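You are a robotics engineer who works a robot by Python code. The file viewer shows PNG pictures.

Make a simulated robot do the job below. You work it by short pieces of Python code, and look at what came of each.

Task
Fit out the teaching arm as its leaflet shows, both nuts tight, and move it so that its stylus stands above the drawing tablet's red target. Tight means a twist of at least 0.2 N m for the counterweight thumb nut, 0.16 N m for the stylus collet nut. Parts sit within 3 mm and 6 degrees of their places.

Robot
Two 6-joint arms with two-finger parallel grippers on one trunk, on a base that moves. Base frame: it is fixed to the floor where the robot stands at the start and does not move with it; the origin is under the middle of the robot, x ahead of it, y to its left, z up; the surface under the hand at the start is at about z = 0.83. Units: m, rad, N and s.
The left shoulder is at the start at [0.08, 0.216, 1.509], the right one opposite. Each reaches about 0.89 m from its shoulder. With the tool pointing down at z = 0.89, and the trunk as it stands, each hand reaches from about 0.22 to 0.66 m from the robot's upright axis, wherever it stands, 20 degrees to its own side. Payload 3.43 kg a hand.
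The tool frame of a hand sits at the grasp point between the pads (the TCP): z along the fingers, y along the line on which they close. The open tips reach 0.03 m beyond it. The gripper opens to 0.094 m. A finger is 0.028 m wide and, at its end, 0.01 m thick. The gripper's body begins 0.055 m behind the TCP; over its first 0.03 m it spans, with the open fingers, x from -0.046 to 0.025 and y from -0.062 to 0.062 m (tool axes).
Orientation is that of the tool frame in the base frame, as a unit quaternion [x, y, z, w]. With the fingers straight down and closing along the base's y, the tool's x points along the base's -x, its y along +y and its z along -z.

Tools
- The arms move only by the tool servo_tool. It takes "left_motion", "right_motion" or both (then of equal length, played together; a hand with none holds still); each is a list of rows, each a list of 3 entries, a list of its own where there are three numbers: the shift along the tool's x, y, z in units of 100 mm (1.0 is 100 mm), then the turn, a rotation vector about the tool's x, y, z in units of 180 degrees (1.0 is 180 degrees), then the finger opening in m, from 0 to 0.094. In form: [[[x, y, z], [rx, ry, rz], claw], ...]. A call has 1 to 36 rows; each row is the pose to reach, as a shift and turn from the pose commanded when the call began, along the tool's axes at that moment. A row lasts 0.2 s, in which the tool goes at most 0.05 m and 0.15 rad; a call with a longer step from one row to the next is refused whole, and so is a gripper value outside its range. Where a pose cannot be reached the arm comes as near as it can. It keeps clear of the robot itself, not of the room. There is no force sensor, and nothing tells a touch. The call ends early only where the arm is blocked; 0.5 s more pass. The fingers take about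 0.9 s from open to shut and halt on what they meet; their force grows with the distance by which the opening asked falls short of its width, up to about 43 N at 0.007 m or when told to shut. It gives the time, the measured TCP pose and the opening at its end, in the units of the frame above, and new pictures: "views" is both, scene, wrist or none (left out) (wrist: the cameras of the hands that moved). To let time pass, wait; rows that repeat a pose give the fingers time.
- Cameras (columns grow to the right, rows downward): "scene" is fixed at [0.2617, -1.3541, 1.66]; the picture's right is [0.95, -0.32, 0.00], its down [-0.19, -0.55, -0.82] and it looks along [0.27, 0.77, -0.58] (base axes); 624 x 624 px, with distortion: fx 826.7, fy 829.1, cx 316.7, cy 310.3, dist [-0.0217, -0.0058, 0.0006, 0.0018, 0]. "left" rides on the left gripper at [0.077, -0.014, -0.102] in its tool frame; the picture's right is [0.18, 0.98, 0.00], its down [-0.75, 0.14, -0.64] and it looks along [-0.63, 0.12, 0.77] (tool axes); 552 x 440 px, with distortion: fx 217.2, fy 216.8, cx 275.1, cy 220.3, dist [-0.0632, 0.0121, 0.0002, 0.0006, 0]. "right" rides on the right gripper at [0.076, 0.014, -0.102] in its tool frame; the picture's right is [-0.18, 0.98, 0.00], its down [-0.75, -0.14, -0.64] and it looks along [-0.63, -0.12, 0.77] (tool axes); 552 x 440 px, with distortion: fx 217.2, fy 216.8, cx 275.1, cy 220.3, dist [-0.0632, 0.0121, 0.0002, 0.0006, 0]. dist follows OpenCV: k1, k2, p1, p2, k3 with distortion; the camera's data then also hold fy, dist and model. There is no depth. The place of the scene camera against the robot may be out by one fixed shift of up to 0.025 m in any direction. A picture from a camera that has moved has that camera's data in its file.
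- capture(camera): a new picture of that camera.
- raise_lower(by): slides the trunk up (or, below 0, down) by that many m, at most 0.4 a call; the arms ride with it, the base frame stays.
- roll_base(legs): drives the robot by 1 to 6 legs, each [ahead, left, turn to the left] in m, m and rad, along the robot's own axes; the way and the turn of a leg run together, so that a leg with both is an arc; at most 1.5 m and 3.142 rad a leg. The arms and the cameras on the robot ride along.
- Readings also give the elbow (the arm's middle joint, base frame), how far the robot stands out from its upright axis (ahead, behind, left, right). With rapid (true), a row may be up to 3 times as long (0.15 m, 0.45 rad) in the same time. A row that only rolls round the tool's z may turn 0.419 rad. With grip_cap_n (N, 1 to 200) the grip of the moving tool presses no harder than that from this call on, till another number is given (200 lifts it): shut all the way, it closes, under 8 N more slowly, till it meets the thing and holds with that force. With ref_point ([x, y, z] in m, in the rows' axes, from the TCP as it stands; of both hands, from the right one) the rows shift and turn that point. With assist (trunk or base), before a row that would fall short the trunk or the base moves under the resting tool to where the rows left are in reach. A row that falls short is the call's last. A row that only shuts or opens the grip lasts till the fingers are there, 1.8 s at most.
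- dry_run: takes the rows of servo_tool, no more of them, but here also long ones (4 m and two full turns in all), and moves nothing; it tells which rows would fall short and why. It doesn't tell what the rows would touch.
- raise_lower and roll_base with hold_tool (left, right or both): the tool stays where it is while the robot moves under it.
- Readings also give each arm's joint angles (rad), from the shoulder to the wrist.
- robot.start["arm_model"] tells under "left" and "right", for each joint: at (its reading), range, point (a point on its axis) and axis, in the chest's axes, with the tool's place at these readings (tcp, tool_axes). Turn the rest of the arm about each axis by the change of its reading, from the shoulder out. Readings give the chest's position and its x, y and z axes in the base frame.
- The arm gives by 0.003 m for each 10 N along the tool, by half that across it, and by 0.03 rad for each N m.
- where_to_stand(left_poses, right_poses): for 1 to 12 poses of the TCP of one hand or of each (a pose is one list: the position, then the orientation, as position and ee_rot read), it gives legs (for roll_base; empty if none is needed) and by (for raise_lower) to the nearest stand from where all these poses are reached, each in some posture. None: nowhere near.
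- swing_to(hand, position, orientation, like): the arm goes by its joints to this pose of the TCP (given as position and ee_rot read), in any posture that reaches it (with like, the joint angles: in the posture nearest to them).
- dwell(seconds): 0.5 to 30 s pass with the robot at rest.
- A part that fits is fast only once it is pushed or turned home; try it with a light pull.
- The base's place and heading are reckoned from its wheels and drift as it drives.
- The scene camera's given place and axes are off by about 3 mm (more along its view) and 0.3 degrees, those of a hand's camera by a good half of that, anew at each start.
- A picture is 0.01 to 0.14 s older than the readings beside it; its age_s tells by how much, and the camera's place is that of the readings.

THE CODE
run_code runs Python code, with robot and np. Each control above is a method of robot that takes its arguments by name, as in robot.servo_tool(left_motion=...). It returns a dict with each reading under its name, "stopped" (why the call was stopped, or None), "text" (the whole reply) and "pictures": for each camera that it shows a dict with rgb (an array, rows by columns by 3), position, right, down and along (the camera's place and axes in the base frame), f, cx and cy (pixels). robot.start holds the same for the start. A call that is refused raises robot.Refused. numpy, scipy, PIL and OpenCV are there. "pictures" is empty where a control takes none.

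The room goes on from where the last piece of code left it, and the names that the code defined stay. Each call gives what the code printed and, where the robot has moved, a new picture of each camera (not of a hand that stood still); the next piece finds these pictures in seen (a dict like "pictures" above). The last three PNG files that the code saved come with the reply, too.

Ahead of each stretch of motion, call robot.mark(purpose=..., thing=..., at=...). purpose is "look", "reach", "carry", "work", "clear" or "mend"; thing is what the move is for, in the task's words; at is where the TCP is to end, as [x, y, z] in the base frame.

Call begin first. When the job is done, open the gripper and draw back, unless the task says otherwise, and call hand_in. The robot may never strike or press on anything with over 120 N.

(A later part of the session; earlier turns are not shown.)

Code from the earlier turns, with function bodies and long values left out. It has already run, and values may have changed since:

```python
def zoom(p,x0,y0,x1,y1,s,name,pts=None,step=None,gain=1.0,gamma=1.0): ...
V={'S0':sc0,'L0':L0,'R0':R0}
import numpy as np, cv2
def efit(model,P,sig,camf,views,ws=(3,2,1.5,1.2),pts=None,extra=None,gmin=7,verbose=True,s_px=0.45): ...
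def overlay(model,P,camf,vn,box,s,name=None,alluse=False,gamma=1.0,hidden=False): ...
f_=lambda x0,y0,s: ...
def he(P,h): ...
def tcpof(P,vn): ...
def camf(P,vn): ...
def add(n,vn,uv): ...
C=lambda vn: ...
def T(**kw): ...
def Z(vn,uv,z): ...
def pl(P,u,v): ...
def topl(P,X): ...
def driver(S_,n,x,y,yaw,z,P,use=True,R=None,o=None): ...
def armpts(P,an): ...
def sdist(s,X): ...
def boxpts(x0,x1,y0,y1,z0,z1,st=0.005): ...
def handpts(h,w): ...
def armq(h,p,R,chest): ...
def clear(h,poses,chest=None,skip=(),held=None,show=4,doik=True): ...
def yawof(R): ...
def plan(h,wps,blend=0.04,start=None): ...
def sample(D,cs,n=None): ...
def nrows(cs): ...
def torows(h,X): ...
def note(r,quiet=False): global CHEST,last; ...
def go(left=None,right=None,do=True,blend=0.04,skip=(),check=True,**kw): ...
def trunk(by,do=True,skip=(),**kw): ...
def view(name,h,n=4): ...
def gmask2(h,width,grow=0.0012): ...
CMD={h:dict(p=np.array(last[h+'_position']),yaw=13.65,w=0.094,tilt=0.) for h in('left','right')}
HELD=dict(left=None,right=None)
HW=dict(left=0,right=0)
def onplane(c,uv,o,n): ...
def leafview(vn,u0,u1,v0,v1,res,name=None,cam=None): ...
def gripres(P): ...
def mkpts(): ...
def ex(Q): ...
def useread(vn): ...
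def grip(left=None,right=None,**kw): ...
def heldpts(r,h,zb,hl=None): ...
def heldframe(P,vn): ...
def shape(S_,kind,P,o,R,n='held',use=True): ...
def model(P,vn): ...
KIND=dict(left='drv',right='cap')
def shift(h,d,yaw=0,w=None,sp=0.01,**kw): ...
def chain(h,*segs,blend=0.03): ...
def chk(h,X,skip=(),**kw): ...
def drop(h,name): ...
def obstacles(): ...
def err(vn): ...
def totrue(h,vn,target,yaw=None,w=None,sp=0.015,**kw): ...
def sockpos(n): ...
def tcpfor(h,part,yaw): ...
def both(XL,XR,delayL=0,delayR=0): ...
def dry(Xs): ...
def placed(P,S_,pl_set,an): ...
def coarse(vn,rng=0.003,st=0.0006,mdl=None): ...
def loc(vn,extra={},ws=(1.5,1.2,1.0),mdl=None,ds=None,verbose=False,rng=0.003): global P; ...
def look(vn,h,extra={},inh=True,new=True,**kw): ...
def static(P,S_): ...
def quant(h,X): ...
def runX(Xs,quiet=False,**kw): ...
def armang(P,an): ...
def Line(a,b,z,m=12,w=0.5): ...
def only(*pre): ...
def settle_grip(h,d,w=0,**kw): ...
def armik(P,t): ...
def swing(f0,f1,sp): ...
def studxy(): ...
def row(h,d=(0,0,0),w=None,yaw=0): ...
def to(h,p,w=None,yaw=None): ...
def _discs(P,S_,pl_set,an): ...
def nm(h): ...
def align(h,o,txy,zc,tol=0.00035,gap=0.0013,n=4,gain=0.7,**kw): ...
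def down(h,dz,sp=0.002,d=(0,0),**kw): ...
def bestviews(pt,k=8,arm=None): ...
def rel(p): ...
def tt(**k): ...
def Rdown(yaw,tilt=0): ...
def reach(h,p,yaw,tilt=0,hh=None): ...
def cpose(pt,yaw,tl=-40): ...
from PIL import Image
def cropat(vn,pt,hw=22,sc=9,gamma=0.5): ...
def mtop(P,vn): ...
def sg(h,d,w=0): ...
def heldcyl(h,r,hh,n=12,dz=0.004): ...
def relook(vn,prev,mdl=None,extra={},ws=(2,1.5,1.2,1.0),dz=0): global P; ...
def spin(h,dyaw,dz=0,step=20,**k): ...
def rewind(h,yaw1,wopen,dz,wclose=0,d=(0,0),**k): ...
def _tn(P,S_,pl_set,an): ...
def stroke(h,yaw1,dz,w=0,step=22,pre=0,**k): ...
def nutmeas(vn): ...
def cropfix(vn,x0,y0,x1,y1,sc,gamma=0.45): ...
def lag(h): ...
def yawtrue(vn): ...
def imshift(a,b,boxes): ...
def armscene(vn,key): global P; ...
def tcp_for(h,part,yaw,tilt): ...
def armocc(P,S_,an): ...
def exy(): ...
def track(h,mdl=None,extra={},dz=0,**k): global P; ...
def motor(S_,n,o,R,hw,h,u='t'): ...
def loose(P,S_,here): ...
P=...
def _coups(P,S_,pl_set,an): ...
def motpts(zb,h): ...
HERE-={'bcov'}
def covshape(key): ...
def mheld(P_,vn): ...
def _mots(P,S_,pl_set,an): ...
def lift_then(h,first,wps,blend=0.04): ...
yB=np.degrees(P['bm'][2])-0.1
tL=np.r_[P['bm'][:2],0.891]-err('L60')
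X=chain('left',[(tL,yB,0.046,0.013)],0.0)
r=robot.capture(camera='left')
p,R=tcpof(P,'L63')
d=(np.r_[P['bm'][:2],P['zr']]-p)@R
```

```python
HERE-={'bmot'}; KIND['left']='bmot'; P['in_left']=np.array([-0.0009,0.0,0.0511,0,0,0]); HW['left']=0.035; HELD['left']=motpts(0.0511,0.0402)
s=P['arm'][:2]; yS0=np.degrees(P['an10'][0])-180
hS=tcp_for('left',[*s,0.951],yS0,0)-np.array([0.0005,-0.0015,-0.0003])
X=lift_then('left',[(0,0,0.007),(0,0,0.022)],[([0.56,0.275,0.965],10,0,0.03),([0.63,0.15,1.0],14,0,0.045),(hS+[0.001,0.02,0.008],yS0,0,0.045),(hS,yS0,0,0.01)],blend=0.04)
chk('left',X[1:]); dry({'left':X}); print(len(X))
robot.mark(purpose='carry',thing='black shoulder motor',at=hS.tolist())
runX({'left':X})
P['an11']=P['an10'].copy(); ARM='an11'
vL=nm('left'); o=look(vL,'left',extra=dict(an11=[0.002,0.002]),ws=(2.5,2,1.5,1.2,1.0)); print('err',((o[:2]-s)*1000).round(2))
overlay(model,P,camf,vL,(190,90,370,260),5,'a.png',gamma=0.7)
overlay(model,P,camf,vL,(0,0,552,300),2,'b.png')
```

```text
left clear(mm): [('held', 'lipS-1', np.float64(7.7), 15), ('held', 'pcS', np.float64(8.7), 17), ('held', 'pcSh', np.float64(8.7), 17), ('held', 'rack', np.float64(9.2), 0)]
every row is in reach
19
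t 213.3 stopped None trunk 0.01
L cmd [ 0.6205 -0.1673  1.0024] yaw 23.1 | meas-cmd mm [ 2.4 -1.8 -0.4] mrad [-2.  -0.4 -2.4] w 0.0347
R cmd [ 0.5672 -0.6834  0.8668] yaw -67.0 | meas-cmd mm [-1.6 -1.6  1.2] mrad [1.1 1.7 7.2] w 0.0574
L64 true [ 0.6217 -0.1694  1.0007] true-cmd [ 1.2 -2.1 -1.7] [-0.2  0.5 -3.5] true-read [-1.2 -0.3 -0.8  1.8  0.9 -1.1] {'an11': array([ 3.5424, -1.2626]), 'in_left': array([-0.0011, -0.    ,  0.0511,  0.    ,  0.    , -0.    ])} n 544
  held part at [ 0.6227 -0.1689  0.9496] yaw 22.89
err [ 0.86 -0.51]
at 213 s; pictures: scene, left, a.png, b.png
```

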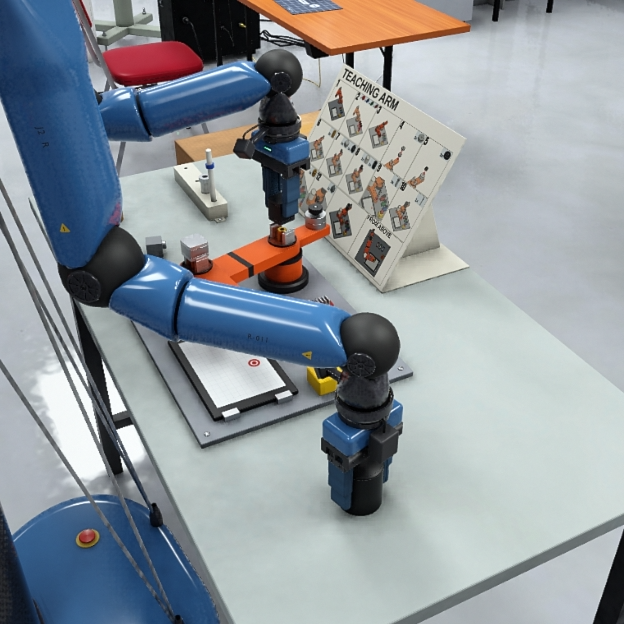

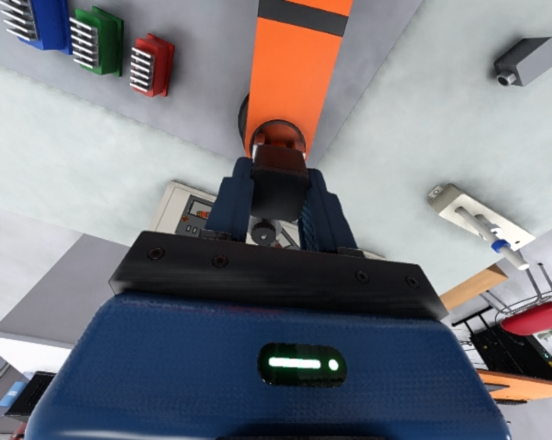

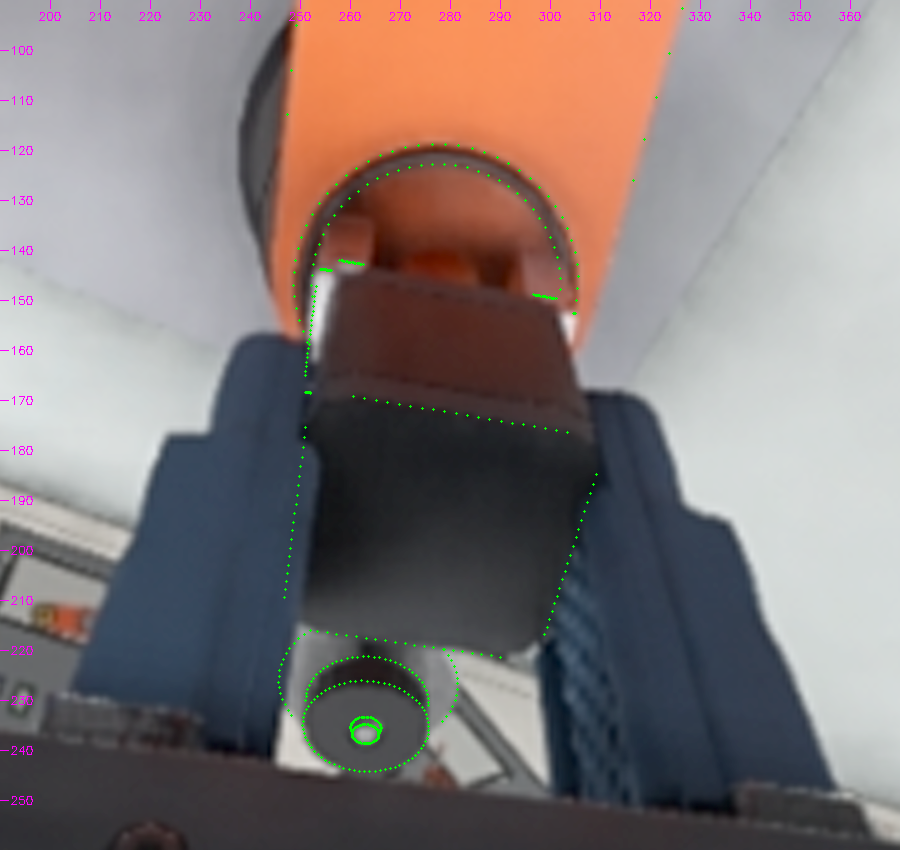

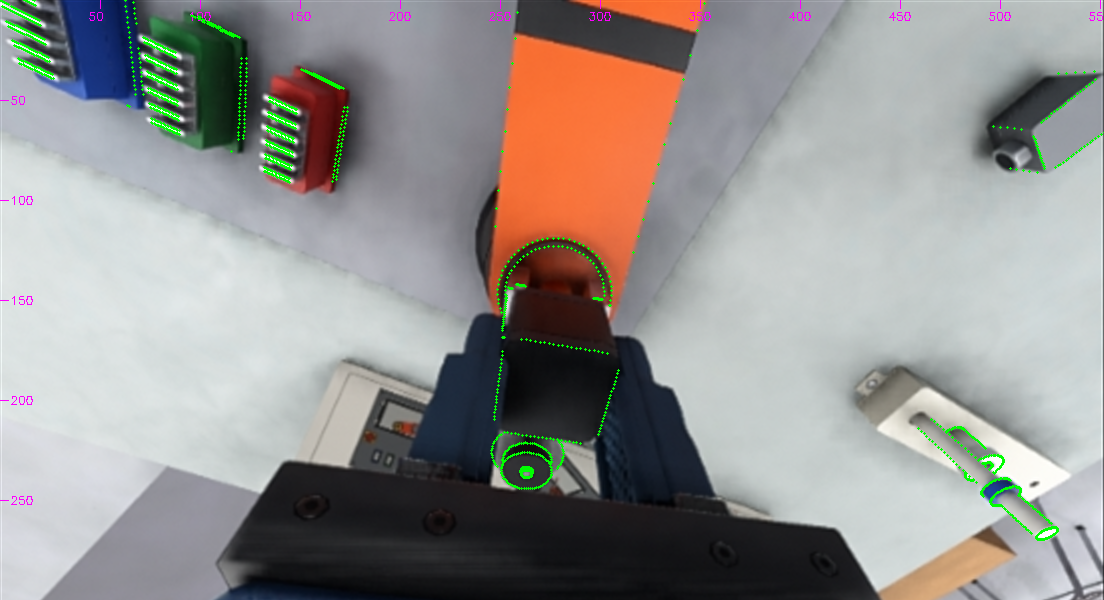

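```python
d=np.r_[(s-o[:2])*0.7,0.943-o[2]]
runX({'left':np.array([row('left',d*0.5,yaw=0.05),row('left',d,yaw=0.1)])})
o=track('left',extra=dict(an11=[0.001,0.001])); e_=s-o[:2]; print('err',(-e_*1000).round(2))
if np.linalg.norm(e_)<0.0009:
    d=np.r_[e_*0.8,0.937-o[2]]
    runX({'left':np.array([row('left',d*[1,1,0.33]),row('left',d*[1,1,0.66]),row('left',d)])})
    o=track('left',extra=dict(an11=[0.001,0.001])); print('err',((o[:2]-s)*1000).round(2))
```

```text
t 214.0 stopped None trunk 0.01
L cmd [ 0.6199 -0.1669  0.9958] yaw 23.2 | meas-cmd mm [ 0.3 -1.6  0. ] mrad [-2.  -0.4 -4.1] w 0.0347
R cmd [ 0.5672 -0.6834  0.8668] yaw -67.0 | meas-cmd mm [-1.6 -1.6  1.2] mrad [1.1 1.7 7.2] w 0.0574
L65 true [ 0.6206 -0.1689  0.9944] true-cmd [ 0.7 -2.  -1.4] [ 0.1  0.2 -5.5] true-read [ 0.4 -0.4 -0.9  2.   0.6 -1.3] {'an11': array([ 3.5425, -1.2626])} n 492  | other n 491
   held/tcp [ 0.6216 -0.1685  0.9433]
err [-0.21 -0.07]
t 214.9 stopped None trunk 0.01
L cmd [ 0.62   -0.1669  0.9895] yaw 23.2 | meas-cmd mm [-0.1 -1.6  2.5] mrad [ 0.4 -2.  -4.1] w 0.0347
R cmd [ 0.5672 -0.6834  0.8668] yaw -67.0 | meas-cmd mm [-1.9 -1.5  1.2] mrad [1.1 1.7 7.2] w 0.0574
L66 true [ 0.6207 -0.1693  0.9906] true-cmd [ 0.6 -2.5  1.1] [ 1.7  0.1 -4.9] true-read [ 0.8 -0.8 -0.9  1.3  2.  -0.8] n 482 {'an11': array([ 3.5425, -1.2626])} | other n 480
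   held/tcp [ 0.6217 -0.1688  0.9395]
err [-0.11 -0.4 ]
at 215 s; pictures: scene, left
```

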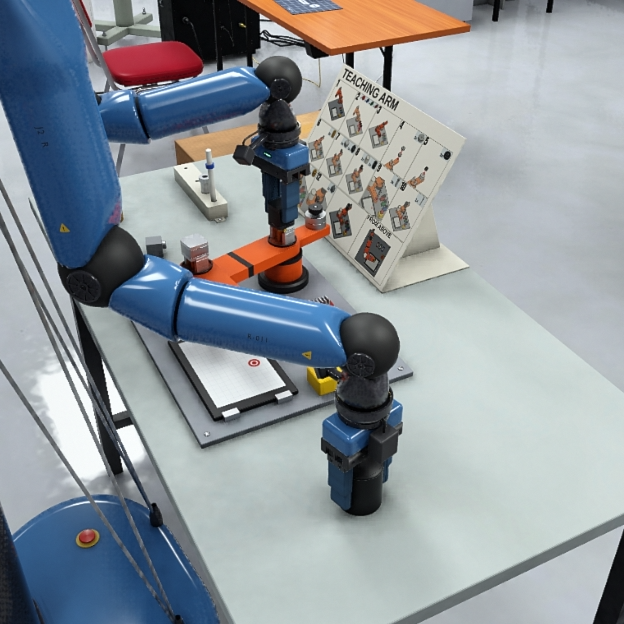

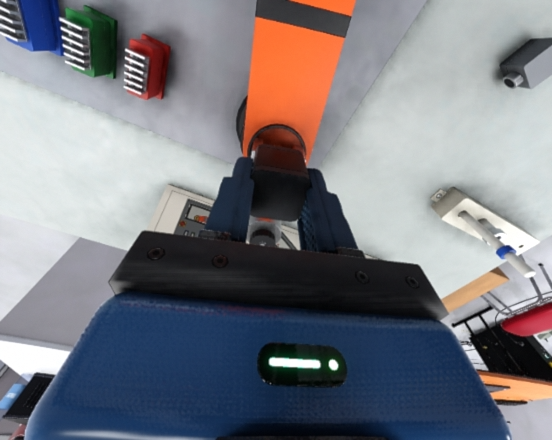

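```python
def mheld2(P_,vn):
    S_=model(P_,vn)
    for k in S_: S_[k]=dict(S_[k],use='')
    S_['held']=dict(S_['held'],use='tb',m=12); return S_
for v in('L64','L65','L66'):
    Q=efit(mheld2,P,{'in_left':[0.002,1e-5,1e-5,1e-5,0.03,0.03]},camf,[v],ws=(2,1.5,1.2),verbose=False); print(v,(Q['in_left']*1000).round(2),[len(o_[1]) for o_ in efit.obs[v]])
def mshow(P_,vn):
    S_=model(P_,vn); S_['held']=dict(S_['held'],use='tbs'); S_['pcS']=dict(S_['pcS'],use='tbs'); return S_
overlay(mshow,P,camf,'L64',(240,115,320,190),12,'a.png',gamma=0.55)
view('S19','scene',10)
V['S19']['held']=None
def mshowS(P_,vn):
    S_=model(P_,vn); shape(S_,'bmot',P_,*heldframe(P_,'L66')); S_['held']['use']='tb'; return S_
overlay(mshowS,P,camf,'S19',(255,195,310,255),15,'b.png',gamma=0.55)
```

```text
L64 [-1.15 -0.   51.1   0.    2.72  4.88] [32]
L65 [-1.12 -0.   51.1   0.    2.15  4.93] [35]
L66 [-1.06 -0.   51.1   0.    0.91  2.93] [35]
at 215 s; pictures: a.png, b.png
```

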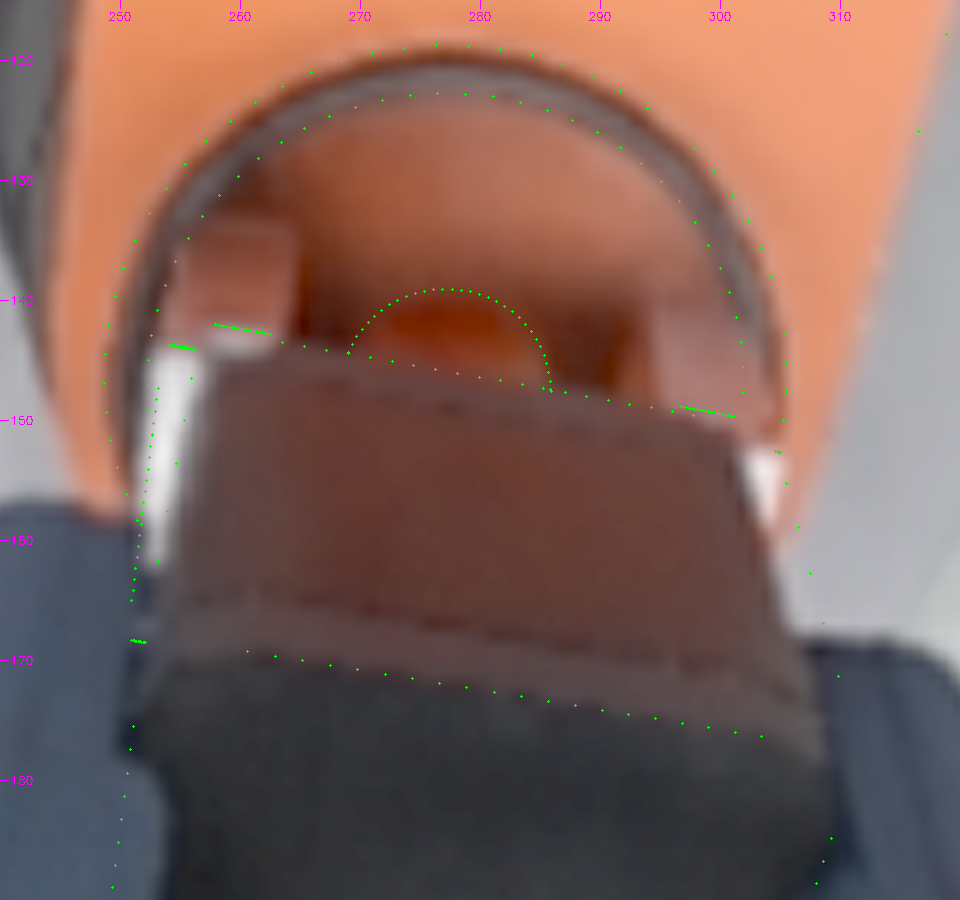

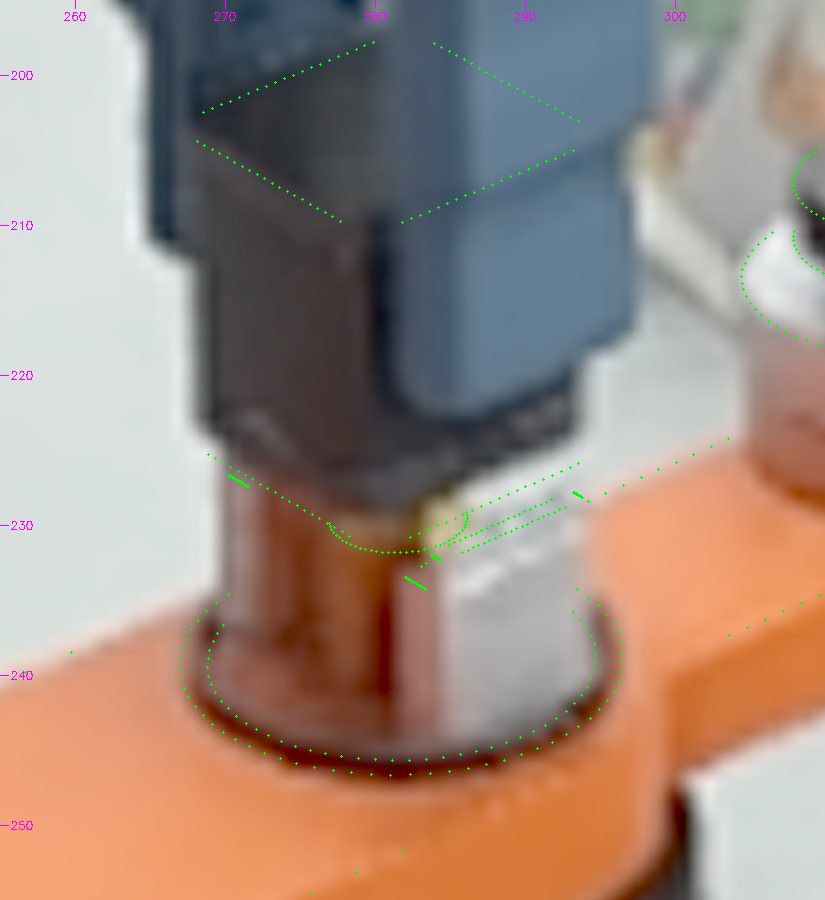

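```python
down('left',-0.0008,d=(0.0009,0.0007))
o=track('left',extra=dict(an11=[0.001,0.001])); print('err',((o[:2]-s)*1000).round(2))
```

```text
t 215.6 stopped None trunk 0.01
L cmd [ 0.6209 -0.1662  0.9903] yaw 23.2 | meas-cmd mm [ 0.4 -0.9  0.8] mrad [-2.  -0.4 -4.1] w 0.0347
R cmd [ 0.5672 -0.6834  0.8668] yaw -67.0 | meas-cmd mm [-1.8 -1.7  1.2] mrad [1.1 1.7 7.2] w 0.0574
L67 true [ 0.6212 -0.168   0.9894] true-cmd [ 0.3 -1.8 -0.9] [-0.4  1.4 -5.2] true-read [-0.1 -0.9 -1.2  1.6  1.8 -1. ] {'an11': array([ 3.5428, -1.2626])} n 468  | other n 459
   held/tcp [ 0.6222 -0.1676  0.9383]
err [0.37 0.83]
at 216 s; pictures: scene
```

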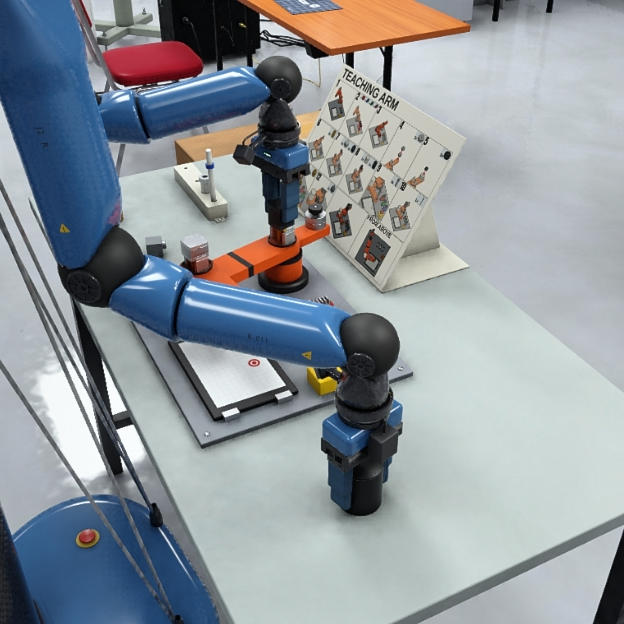

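```python
robot.mark(purpose='work',thing='black shoulder motor',at=(CMD['left']['p']-[0,0,0.008]).tolist())
runX({'left':np.array([row('left',(0.0001,-0.0005,-0.002)),row('left',(0.0001,-0.0005,-0.005)),row('left',(0.0001,-0.0005,-0.008)),row('left',(0.0001,-0.0005,-0.0105))])})
o=track('left',extra=dict(an11=[0.001,0.001]),dz=0.003); print('err',((o[:2]-s)*1000).round(2))
```

```text
t 216.7 stopped None trunk 0.01
L cmd [ 0.621  -0.1667  0.9798] yaw 23.2 | meas-cmd mm [ 1.3 -2.   4.6] mrad [ 2.   0.4 -2.2] w 0.0347
R cmd [ 0.5672 -0.6834  0.8668] yaw -67.0 | meas-cmd mm [-1.9 -1.6  1.2] mrad [2.8 0.6 7.2] w 0.0574
L68 true [ 0.6219 -0.1688  0.9818] true-cmd [ 0.9 -2.1  1.9] [ 2.2  1.2 -4.8] true-read [-0.4 -0.1 -2.1  0.2  0.8 -2.6] {'an11': array([ 3.5429, -1.2626])} n 425  | other n 425
   held/tcp [ 0.6229 -0.1683  0.9307]
err [1.06 0.16]
at 217 s; pictures: scene, left
```

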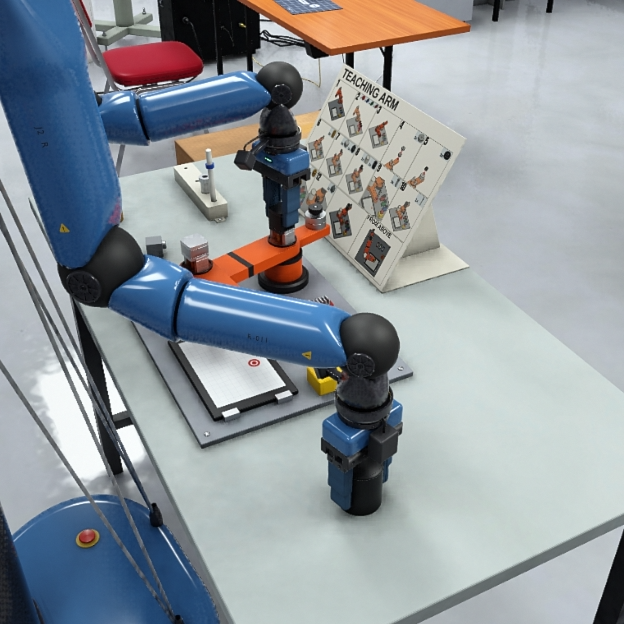

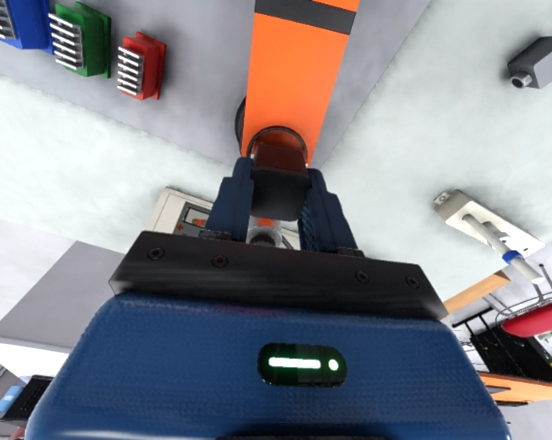

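```python
view('S20','scene',20); V['S20']['held']=None
def mshowS(P_,vn):
    S_=model(P_,vn); shape(S_,'bmot',P_,*heldframe(P_,'L68')); S_['held']['use']='tb'; S_['pmE']['use']='tb'; return S_
a=overlay(mshowS,P,camf,'S20',(258,200,306,252),13,'a.png',gamma=0.55)
zoom(V['S20'],258,200,306,252,13,'b.png',gamma=0.5)
overlay(mshowS,P,camf,'S20',(172,226,220,278),13,'c.png',gamma=0.8)
zoom(V['S20'],172,226,220,278,13,'d.png',gamma=0.8)
A=[np.array(Image.open(f).convert('RGB')) for f in('a.png','b.png','c.png','d.png')]
Image.fromarray(np.hstack(A[:2])).save('e.png'); Image.fromarray(np.hstack(A[2:])).save('f.png')
```

```text
at 217 s; pictures: d.png, e.png, f.png
```

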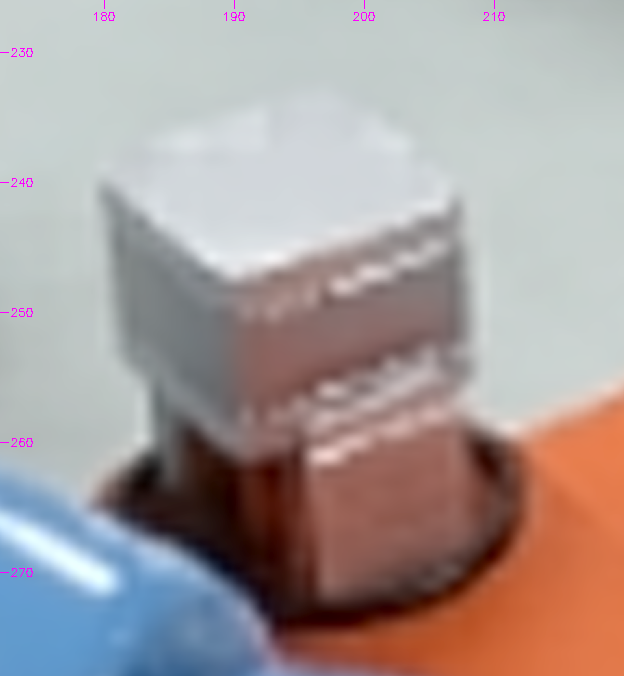

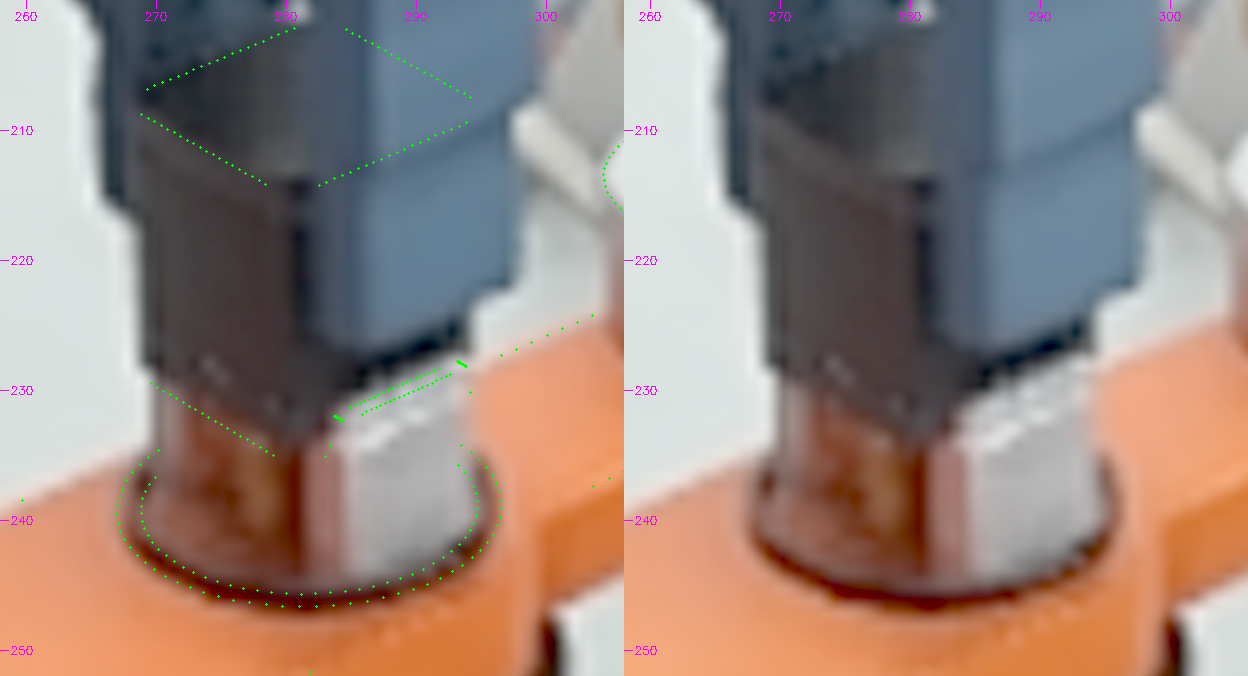

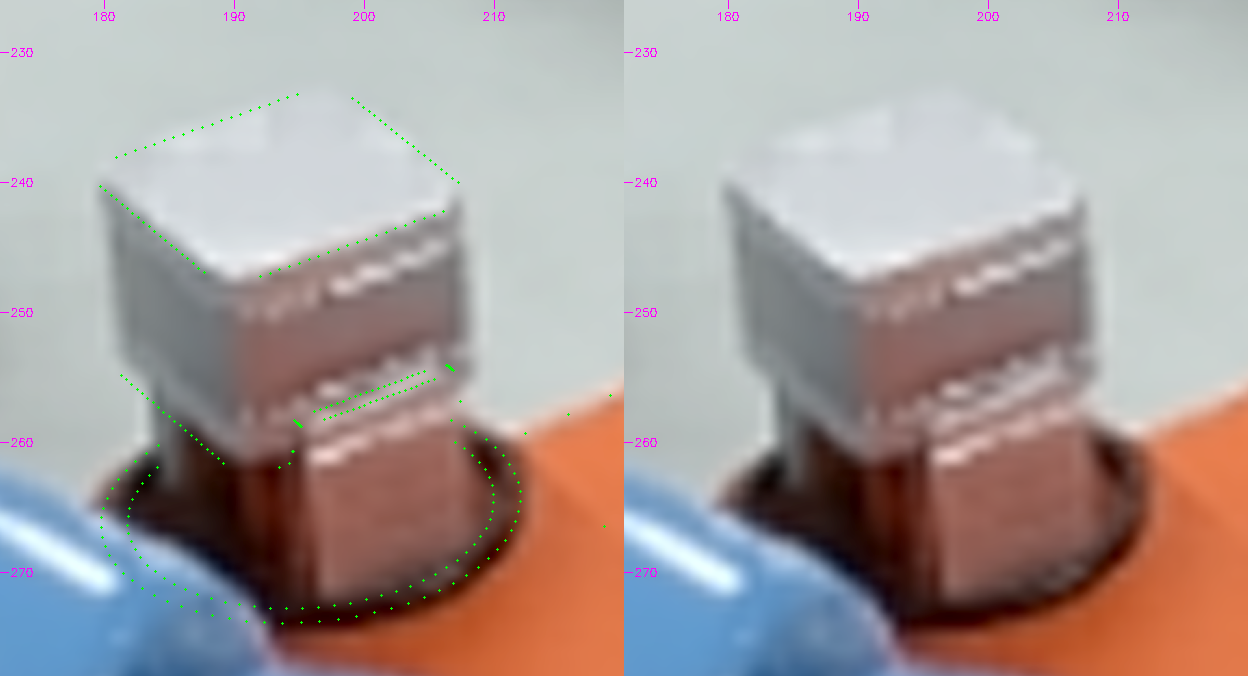

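```python
runX({'left':np.array([row('left',(-0.0002,0,-0.0035)),row('left',(-0.0002,0,-0.0035)),row('left',(-0.0003,0.0002,0.0028)),row('left',(-0.0003,0.0002,0.0028),w=0.048)])}); drop('left','motS')
p=track('left',extra=dict(an11=[0.001,0.001],zm=0.002))
overlay(model,P,camf,'L69',(220,110,340,240),7,'a.png',gamma=0.6)
for y in(-70,-30,20,60,107): print(y,reach('left',[*P['wcov'][:2],0.8575],y),reach('left',[*P['wcov'][:2],0.92],y))
print(reach('left',[*exy(),1.025],17), reach('left',[0.39,-0.13,1.025],17))
```

```text
t 218.0 stopped None trunk 0.01
L cmd [ 0.6207 -0.1665  0.9826] yaw 23.2 | meas-cmd mm [ 1.1 -2.2  0.3] mrad [ 2.4 -1.6  6.1] w 0.0486
R cmd [ 0.5672 -0.6834  0.8668] yaw -67.0 | meas-cmd mm [-1.8 -1.7  1.2] mrad [1.1 1.7 7.2] w 0.0574
L69 true [ 0.6218 -0.1689  0.9825] true-cmd [ 1.1 -2.5 -0.1] [ 3.7 -0.   4.1] true-read [ 0.  -0.2  0.1  1.4  1.6 -2. ] {'an11': array([ 3.543 , -1.2626]), 'zm': array([0.0217, 0.0233])} n 474  | other n 474
   held/tcp [ 0.6218 -0.1689  0.9825]
-70 (array([ 0.01, -0.52,  0.  ,  1.88,  0.  , -1.36, -1.47]), np.float64(0.0)) (array([ 0.01, -0.56,  0.  ,  2.1 ,  0.  , -1.54, -1.47]), np.float64(0.0))
-30 (array([ 0.01, -0.52,  0.  ,  1.88,  0.  , -1.36, -0.77]), np.float64(0.0)) (array([ 0.01, -0.56,  0.  ,  2.1 ,  0.  , -1.54, -0.77]), np.float64(0.0))
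20 (array([ 0.01, -0.52,  0.  ,  1.88,  0.  , -1.36,  0.1 ]), np.float64(0.0)) (array([ 0.01, -0.56,  0.  ,  2.1 ,  0.  , -1.54,  0.1 ]), np.float64(0.0))
60 (array([ 0.01, -0.52,  0.  ,  1.88,  0.  , -1.36,  0.8 ]), np.float64(0.0)) (array([ 0.01, -0.56,  0.  ,  2.1 ,  0.  , -1.54,  0.8 ]), np.float64(0.0))
107 (array([ 0.01, -0.52,  0.  ,  1.88,  0.  , -1.36,  1.62]), np.float64(0.0)) (array([ 0.01, -0.56,  0.  ,  2.1 ,  0.  , -1.54,  1.62]), np.float64(0.0))
(array([-0.74, -0.03,  0.  ,  2.02,  0.  , -1.99,  0.8 ]), np.float64(0.0)) (array([-0.46, -0.32,  0.  ,  2.28,  0.  , -1.97,  0.52]), np.float64(0.0))
at 218 s; pictures: scene, left, a.png
```

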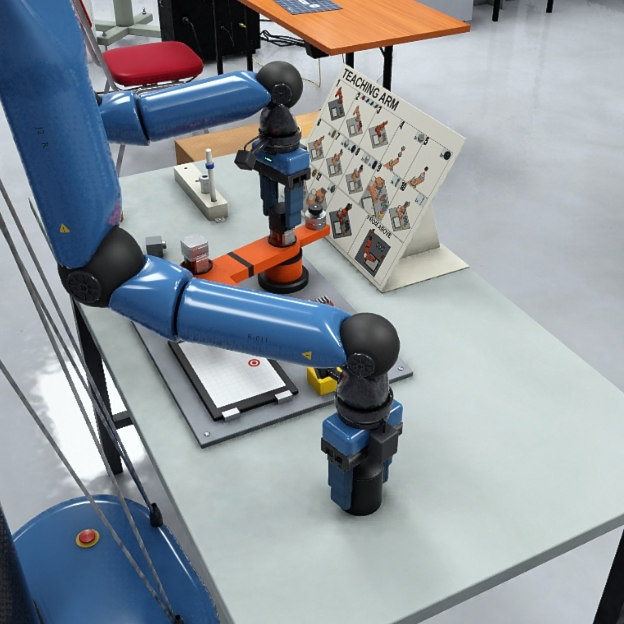

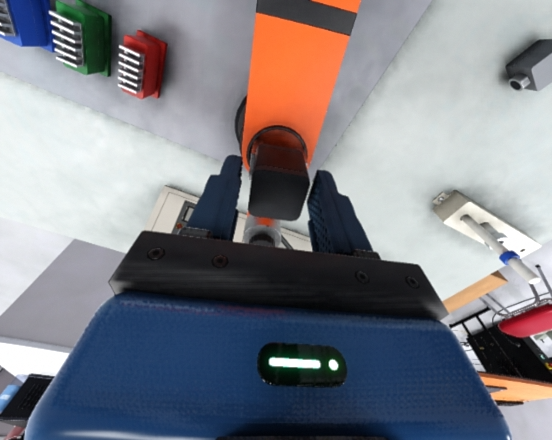

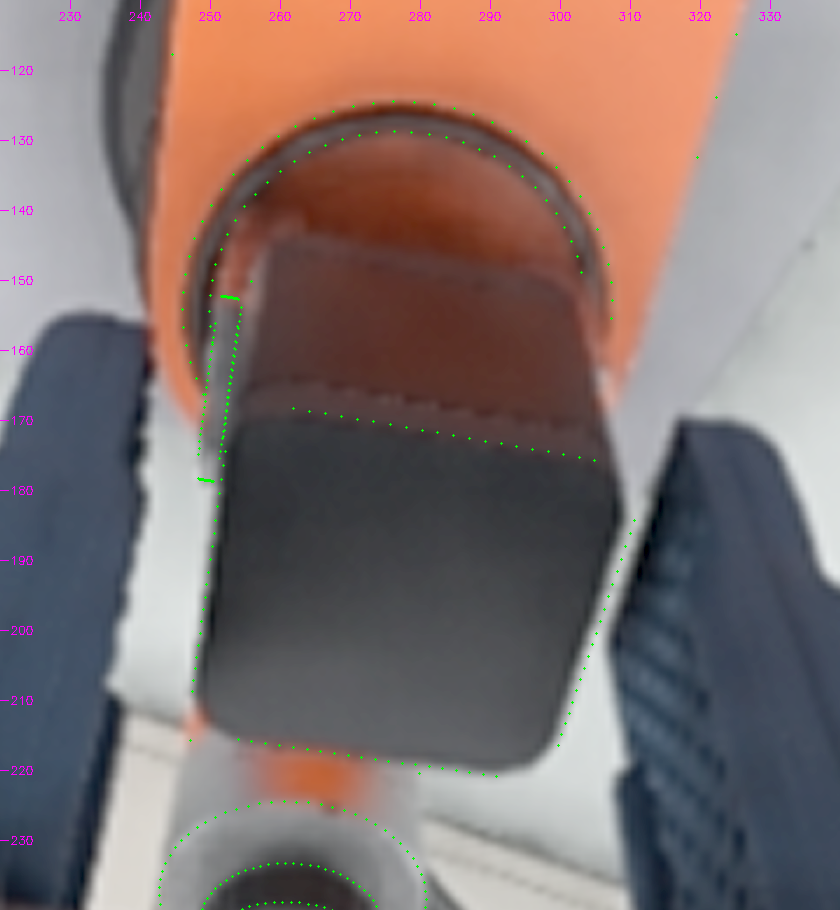

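```python
P['zm']=np.array([0.022,0.0225])
hW=np.r_[P['wcov'][:2],0.915]-np.array([0.0005,-0.0015,0.0])
XL=lift_then('left',[(0,0,0.011),(0,0,0.027)],[([0.55,-0.11,1.012],21,0.055,0.045),([0.36,-0.05,0.96],17,0.072,0.045),(hW,17,0.074,0.025)])
hS=tcp_for('right',[*s,0.979],-67,0)-np.array([-0.0015,-0.002,-0.001])
pR0=CMD['right']['p']
XR=chain('right',[(pR0+[0.003,0.01,0.05],-67,0,0.025),([0.63,-0.45,0.99],-67,0,0.045),(hS+[0.003,-0.06,0.004],-67,0,0.045),(hS,-67,0,0.02)],blend=0.04)
Xs=both(XL,XR,delayR=0); dry(Xs); print(len(XL),len(XR))
```

```text
left clear(mm): [('finger', 'pmS', np.float64(4.2), 0), ('finger', 'wcov', np.float64(16.0), 12), ('finger', 'lipS1', np.float64(26.9), 0), ('finger', 'lipS-1', np.float64(27.4), 0)]
right clear(mm): [('held', 'table', np.float64(7.8), 0), ('held', 'pmS', np.float64(8.8), 17), ('finger', 'table', np.float64(27.1), 0), ('finger', 'pmS', np.float64(29.3), 17)]
rows 18 apart 0.333
every row is in reach
13 18
at 218 s; pictures: scene
```

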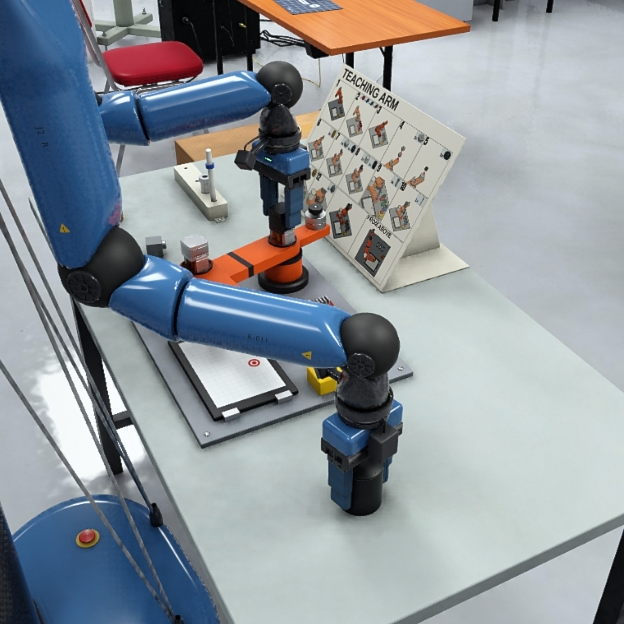

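```python
robot.mark(purpose='carry',thing='black shoulder motor cover',at=hS.tolist())
runX(Xs)
vR=nm('right'); o=look(vR,'right',extra=dict(an11=[0.002,0.002]),ws=(2.5,2,1.5,1.2,1.0)); print('err',((o[:2]-s)*1000).round(2))
vL=nm('left'); look(vL,'left',extra=dict(wcov=[0.002,0.002,0.0003,0.0005]),ws=(2.5,2,1.5,1.2,1.0))
overlay(model,P,camf,vR,(180,80,370,260),5,'a.png',gamma=0.6)
overlay(model,P,camf,vR,(0,0,552,300),2,'b.png')
overlay(model,P,camf,vL,(0,0,552,300),2,'c.png')
```

```text
t 221.9 stopped None trunk 0.01
L cmd [ 0.3148 -0.0399  0.915 ] yaw 17.0 | meas-cmd mm [-0.6 -4.3  0.6] mrad [2.  0.3 0.4] w 0.0736
R cmd [ 0.6228 -0.1653  1.0293] yaw -67.0 | meas-cmd mm [-2.1 -1.4 -1.7] mrad [-0.6  2.8  4.5] w 0.0574
R76 true [ 0.6211 -0.1662  1.0272] true-cmd [-1.7 -1.  -2.1] [-1.2  2.8  3.9] true-read [ 0.4  0.5  1.  -0.7  0.  -0.5] {'an11': array([ 3.543 , -1.2621]), 'in_right': array([-0.0012,  0.0002,  0.0493,  0.    ,  0.    ,  0.    ])} n 311
  held part at [ 0.6216 -0.1673  0.9779] yaw -66.77
err [-0.2  1.1]
L70 true [ 0.3142 -0.0434  0.9135] true-cmd [-0.6 -3.5 -1.5] [1.7 1.2 0.2] true-read [ 0.   0.8 -1.6 -0.3  0.9 -0.2] {'wcov': array([ 0.315 , -0.0414,  0.0288,  0.0532])} n 93
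at 222 s; pictures: scene, right, left, a.png, b.png, c.png
```

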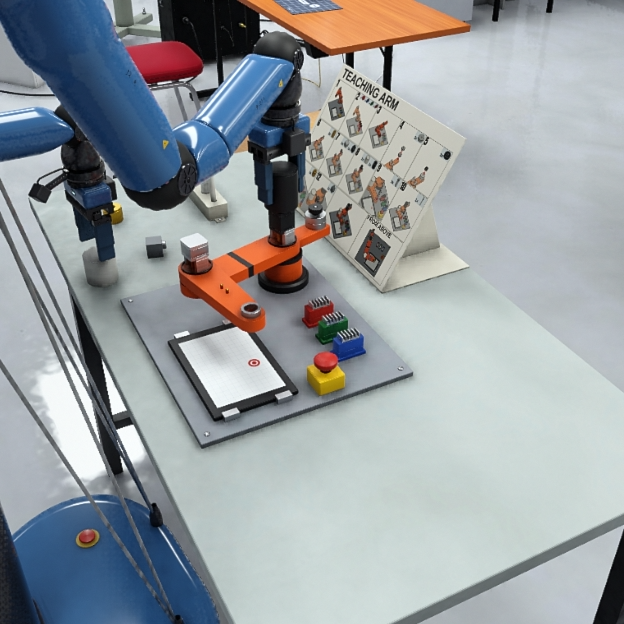

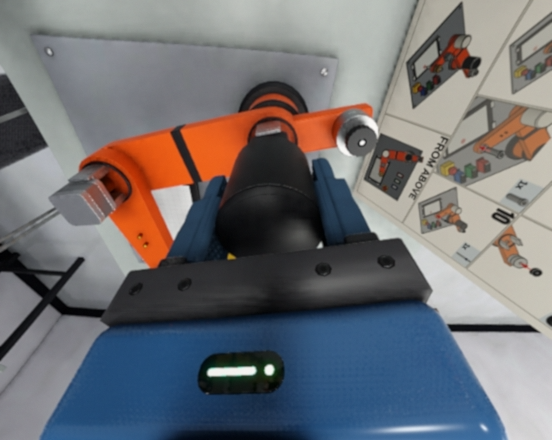

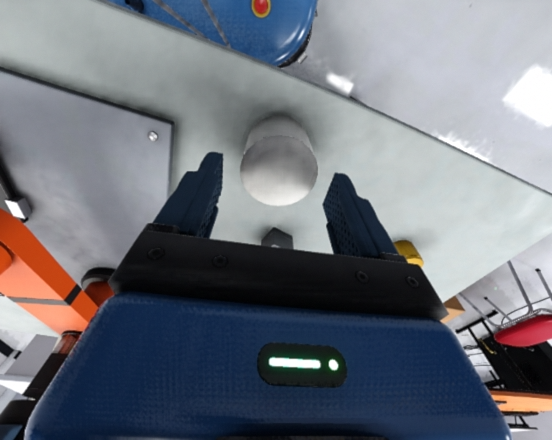

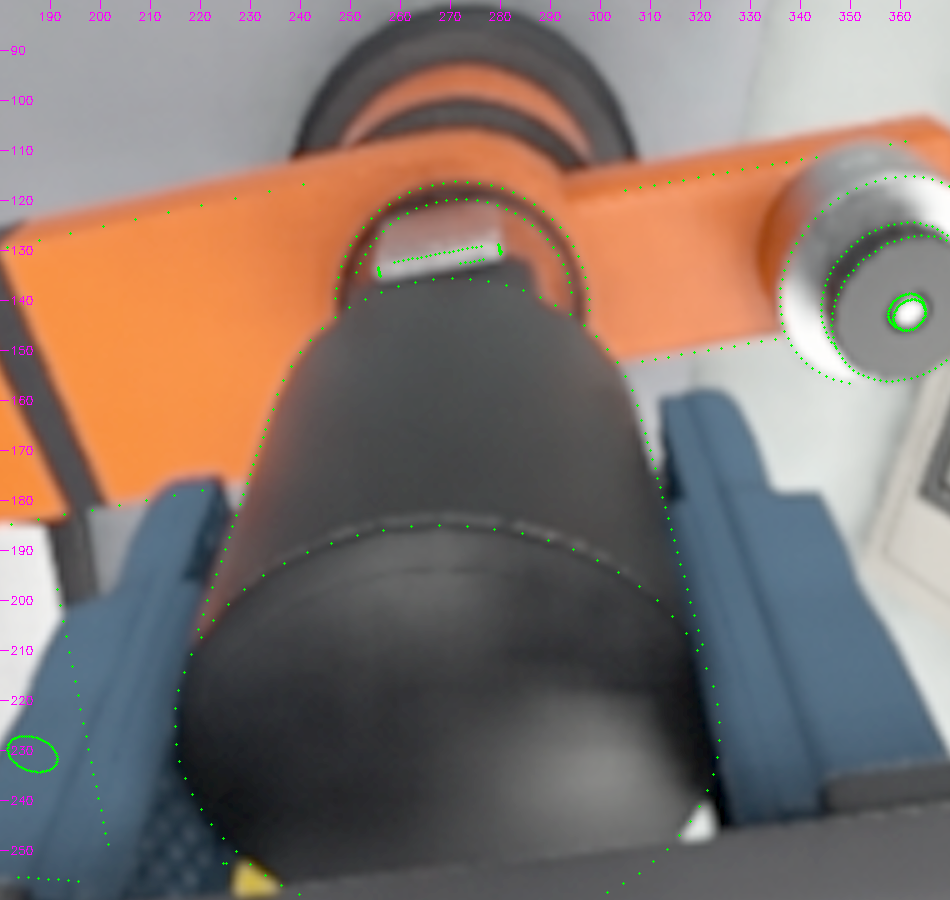

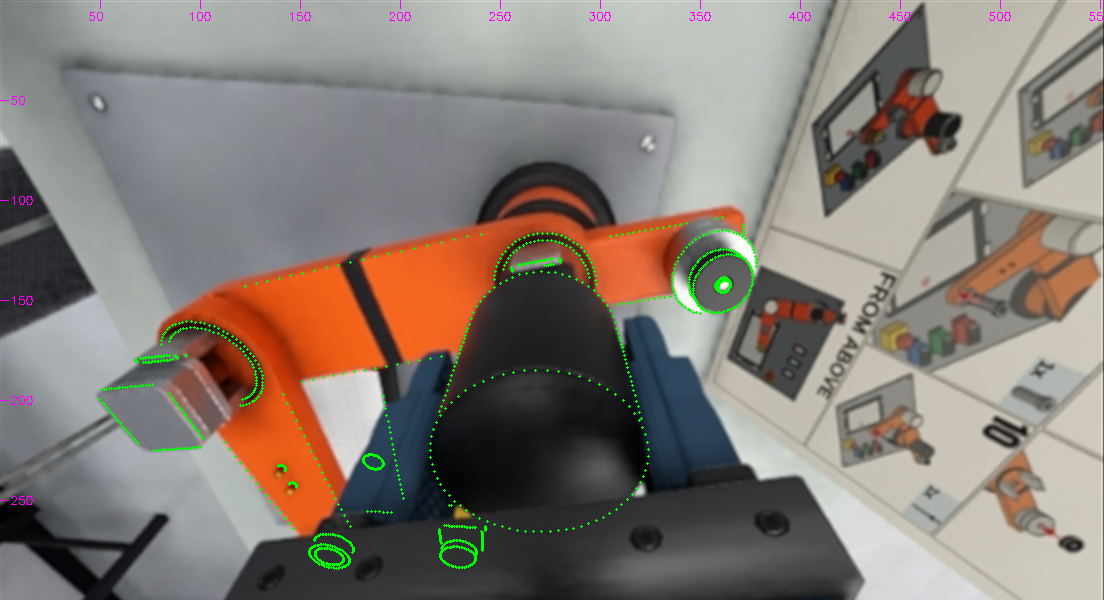

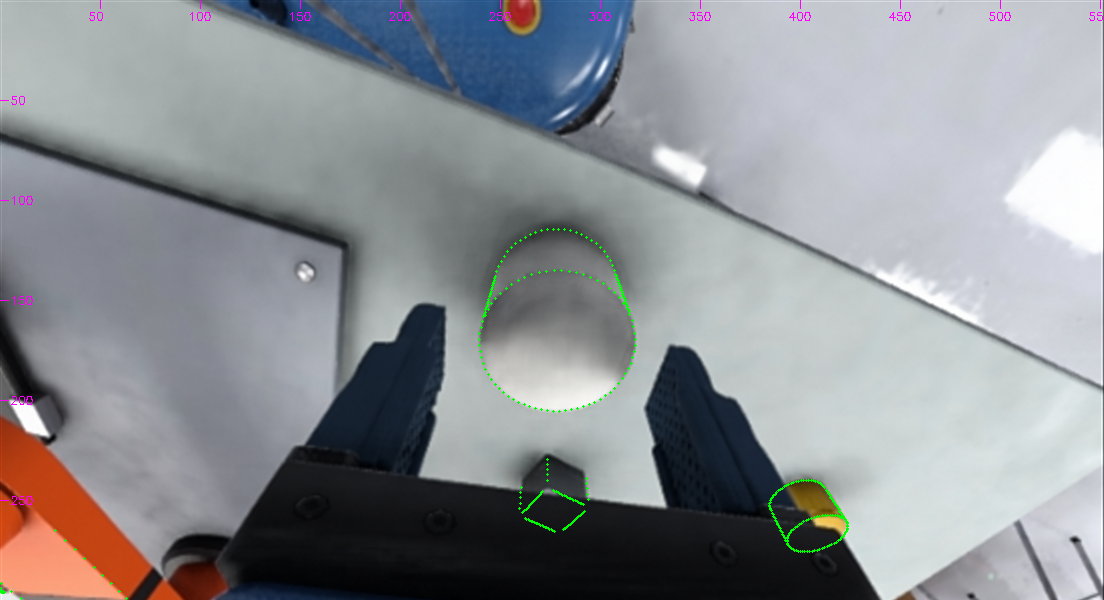

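```python
d=np.r_[(s-o[:2])*0.8,0.967-o[2]]
XR=np.array([row('right',d*[0.7,0.7,0.15]),row('right',d*[1,1,0.35]),row('right',d*[1,1,0.6]),row('right',d*[1,1,0.85]),row('right',d)])
tL=np.r_[P['wcov'][:2],0.8538]-(err('L70')*0.5+np.array([0.0003,-0.0015,-0.0003])*0.5)
XL=chain('left',[(tL,17,0.074,0.018)])
runX(both(XL,XR))
o=track('right',extra=dict(an11=[0.001,0.001])); print('err',((o[:2]-s)*1000).round(2))
pL=track('left',extra=dict(wcov=[0.001,0.001,0.0002,0.0002])); print('L off',((np.r_[P['wcov'][:2],0.8538]-pL)*1000).round(2))
```

```text
left clear(mm): [('finger', 'wcov', np.float64(5.9), 4), ('finger', 'table', np.float64(7.3), 4), ('body', 'wcov', np.float64(37.1), 4), ('finger', 'pe', np.float64(44.4), 4)]
right clear(mm): [('held', 'pmS', np.float64(2.7), 3), ('finger', 'pmS', np.float64(19.4), 4), ('held', 'lipS1', np.float64(32.6), 4), ('held', 'lipS-1', np.float64(32.7), 4)]
rows 5 apart 0.333
t 223.2 stopped None trunk 0.01
L cmd [ 0.3152 -0.0389  0.8547] yaw 17.0 | meas-cmd mm [1.5 0.6 0.5] mrad [1.7 2.3 0.4] w 0.0736
R cmd [ 0.623  -0.1662  1.0184] yaw -67.0 | meas-cmd mm [-2.4 -1.1  0.6] mrad [0.5 4.4 7.2] w 0.0574
R77 true [ 0.6206 -0.1673  1.0177] true-cmd [-2.4 -1.1 -0.7] [0.1 2.7 4.6] true-read [-0.   0.   0.1 -0.5 -1.8 -2.6] {'an11': array([ 3.5436, -1.262 ])} n 297  | other n 297
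   held/tcp [ 0.6211 -0.1683  0.9684]
err [-0.74  0.12]
L71 true [ 0.3171 -0.0379  0.8553] true-cmd [1.9 0.9 0.6] [0.3 1.7 3.1] true-read [ 0.4  0.4  0.6 -1.4 -0.6  2.7] {'wcov': array([ 0.3151, -0.0399,  0.0289,  0.0531])} n 52  | other n 39
   held/tcp [ 0.3171 -0.0379  0.8553]
L off [-2.04 -1.99 -1.5 ]
at 223 s; pictures: scene, right, left
```

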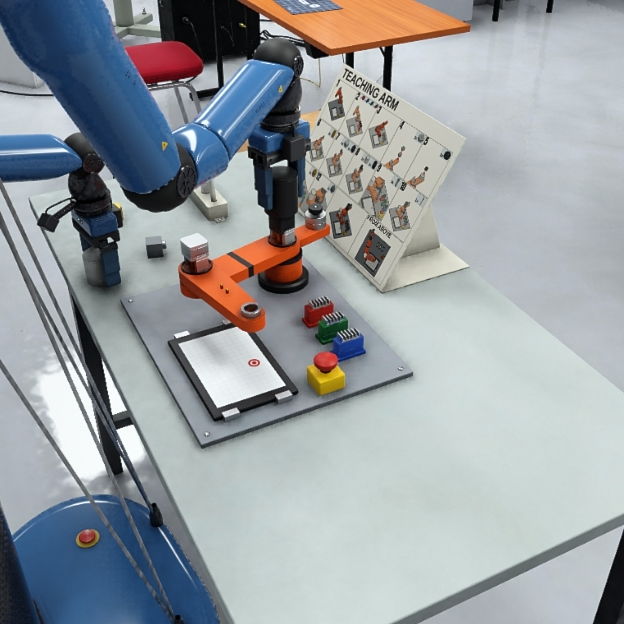

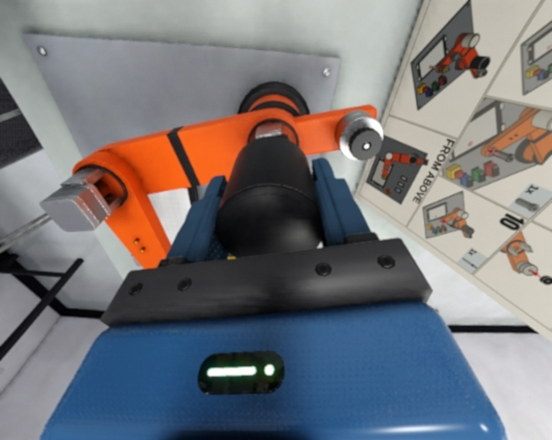

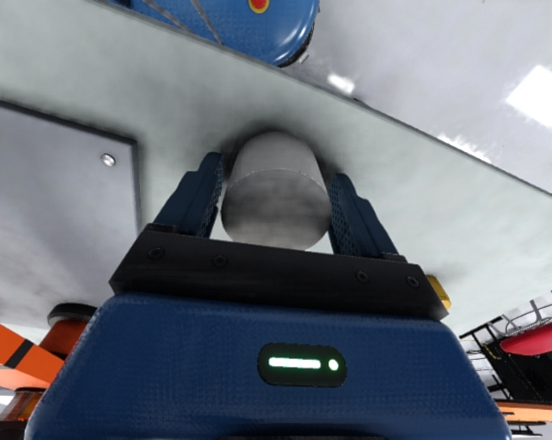

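```python
XR=np.array([row('right',(0.0005,0,-0.003)),row('right',(0.0005,0,-0.006))])
XL=sg('left',np.array([-0.0016,-0.0018,-0.001]))
runX({'left':XL,'right':XR})
o=track('right',extra=dict(an11=[0.001,0.001])); print('err',((o[:2]-s)*1000).round(2))
pL=track('left',extra=dict(wcov=[0.001,0.001,0.0002,0.0002]))
p,R=tcpof(P,'L72'); d=(np.r_[P['wcov'][:2],P['zt']]-p)@R; print((d*1000).round(2))
overlay(model,P,camf,'L72',(180,100,380,270),5,'a.png',gamma=0.7)
```

```text
t 224.5 stopped None trunk 0.01
L cmd [ 0.3136 -0.0407  0.8537] yaw 17.0 | meas-cmd mm [ 2.6 -0.8  2.1] mrad [-0.3  2.   0.4] w 0.0572
R cmd [ 0.6235 -0.1662  1.0124] yaw -67.0 | meas-cmd mm [-2.  -1.8  0.3] mrad [0.5 4.4 7.2] w 0.0574
R78 true [ 0.6208 -0.1672  1.0114] true-cmd [-2.7 -1.1 -1. ] [0.1 3.1 5.3] true-read [-0.7  0.8  0.1 -0.5 -1.4 -2. ] n 279 {'an11': array([ 3.544 , -1.2619])} | other n 278
   held/tcp [ 0.6212 -0.1682  0.9621]
err [-0.58  0.19]
L72 true [ 0.3156 -0.0403  0.8546] true-cmd [2.1 0.4 0.9] [-0.4  3.   2.7] true-read [-0.6  1.2 -0.7 -0.1  1.   2.3] {'wcov': array([ 0.3164, -0.0399,  0.0288,  0.0531])} n 33  | other n 33
   held/tcp [ 0.3156 -0.0403  0.8546]
[-0.91  0.14 37.2 ]
at 225 s; pictures: scene, right, left, a.png
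```

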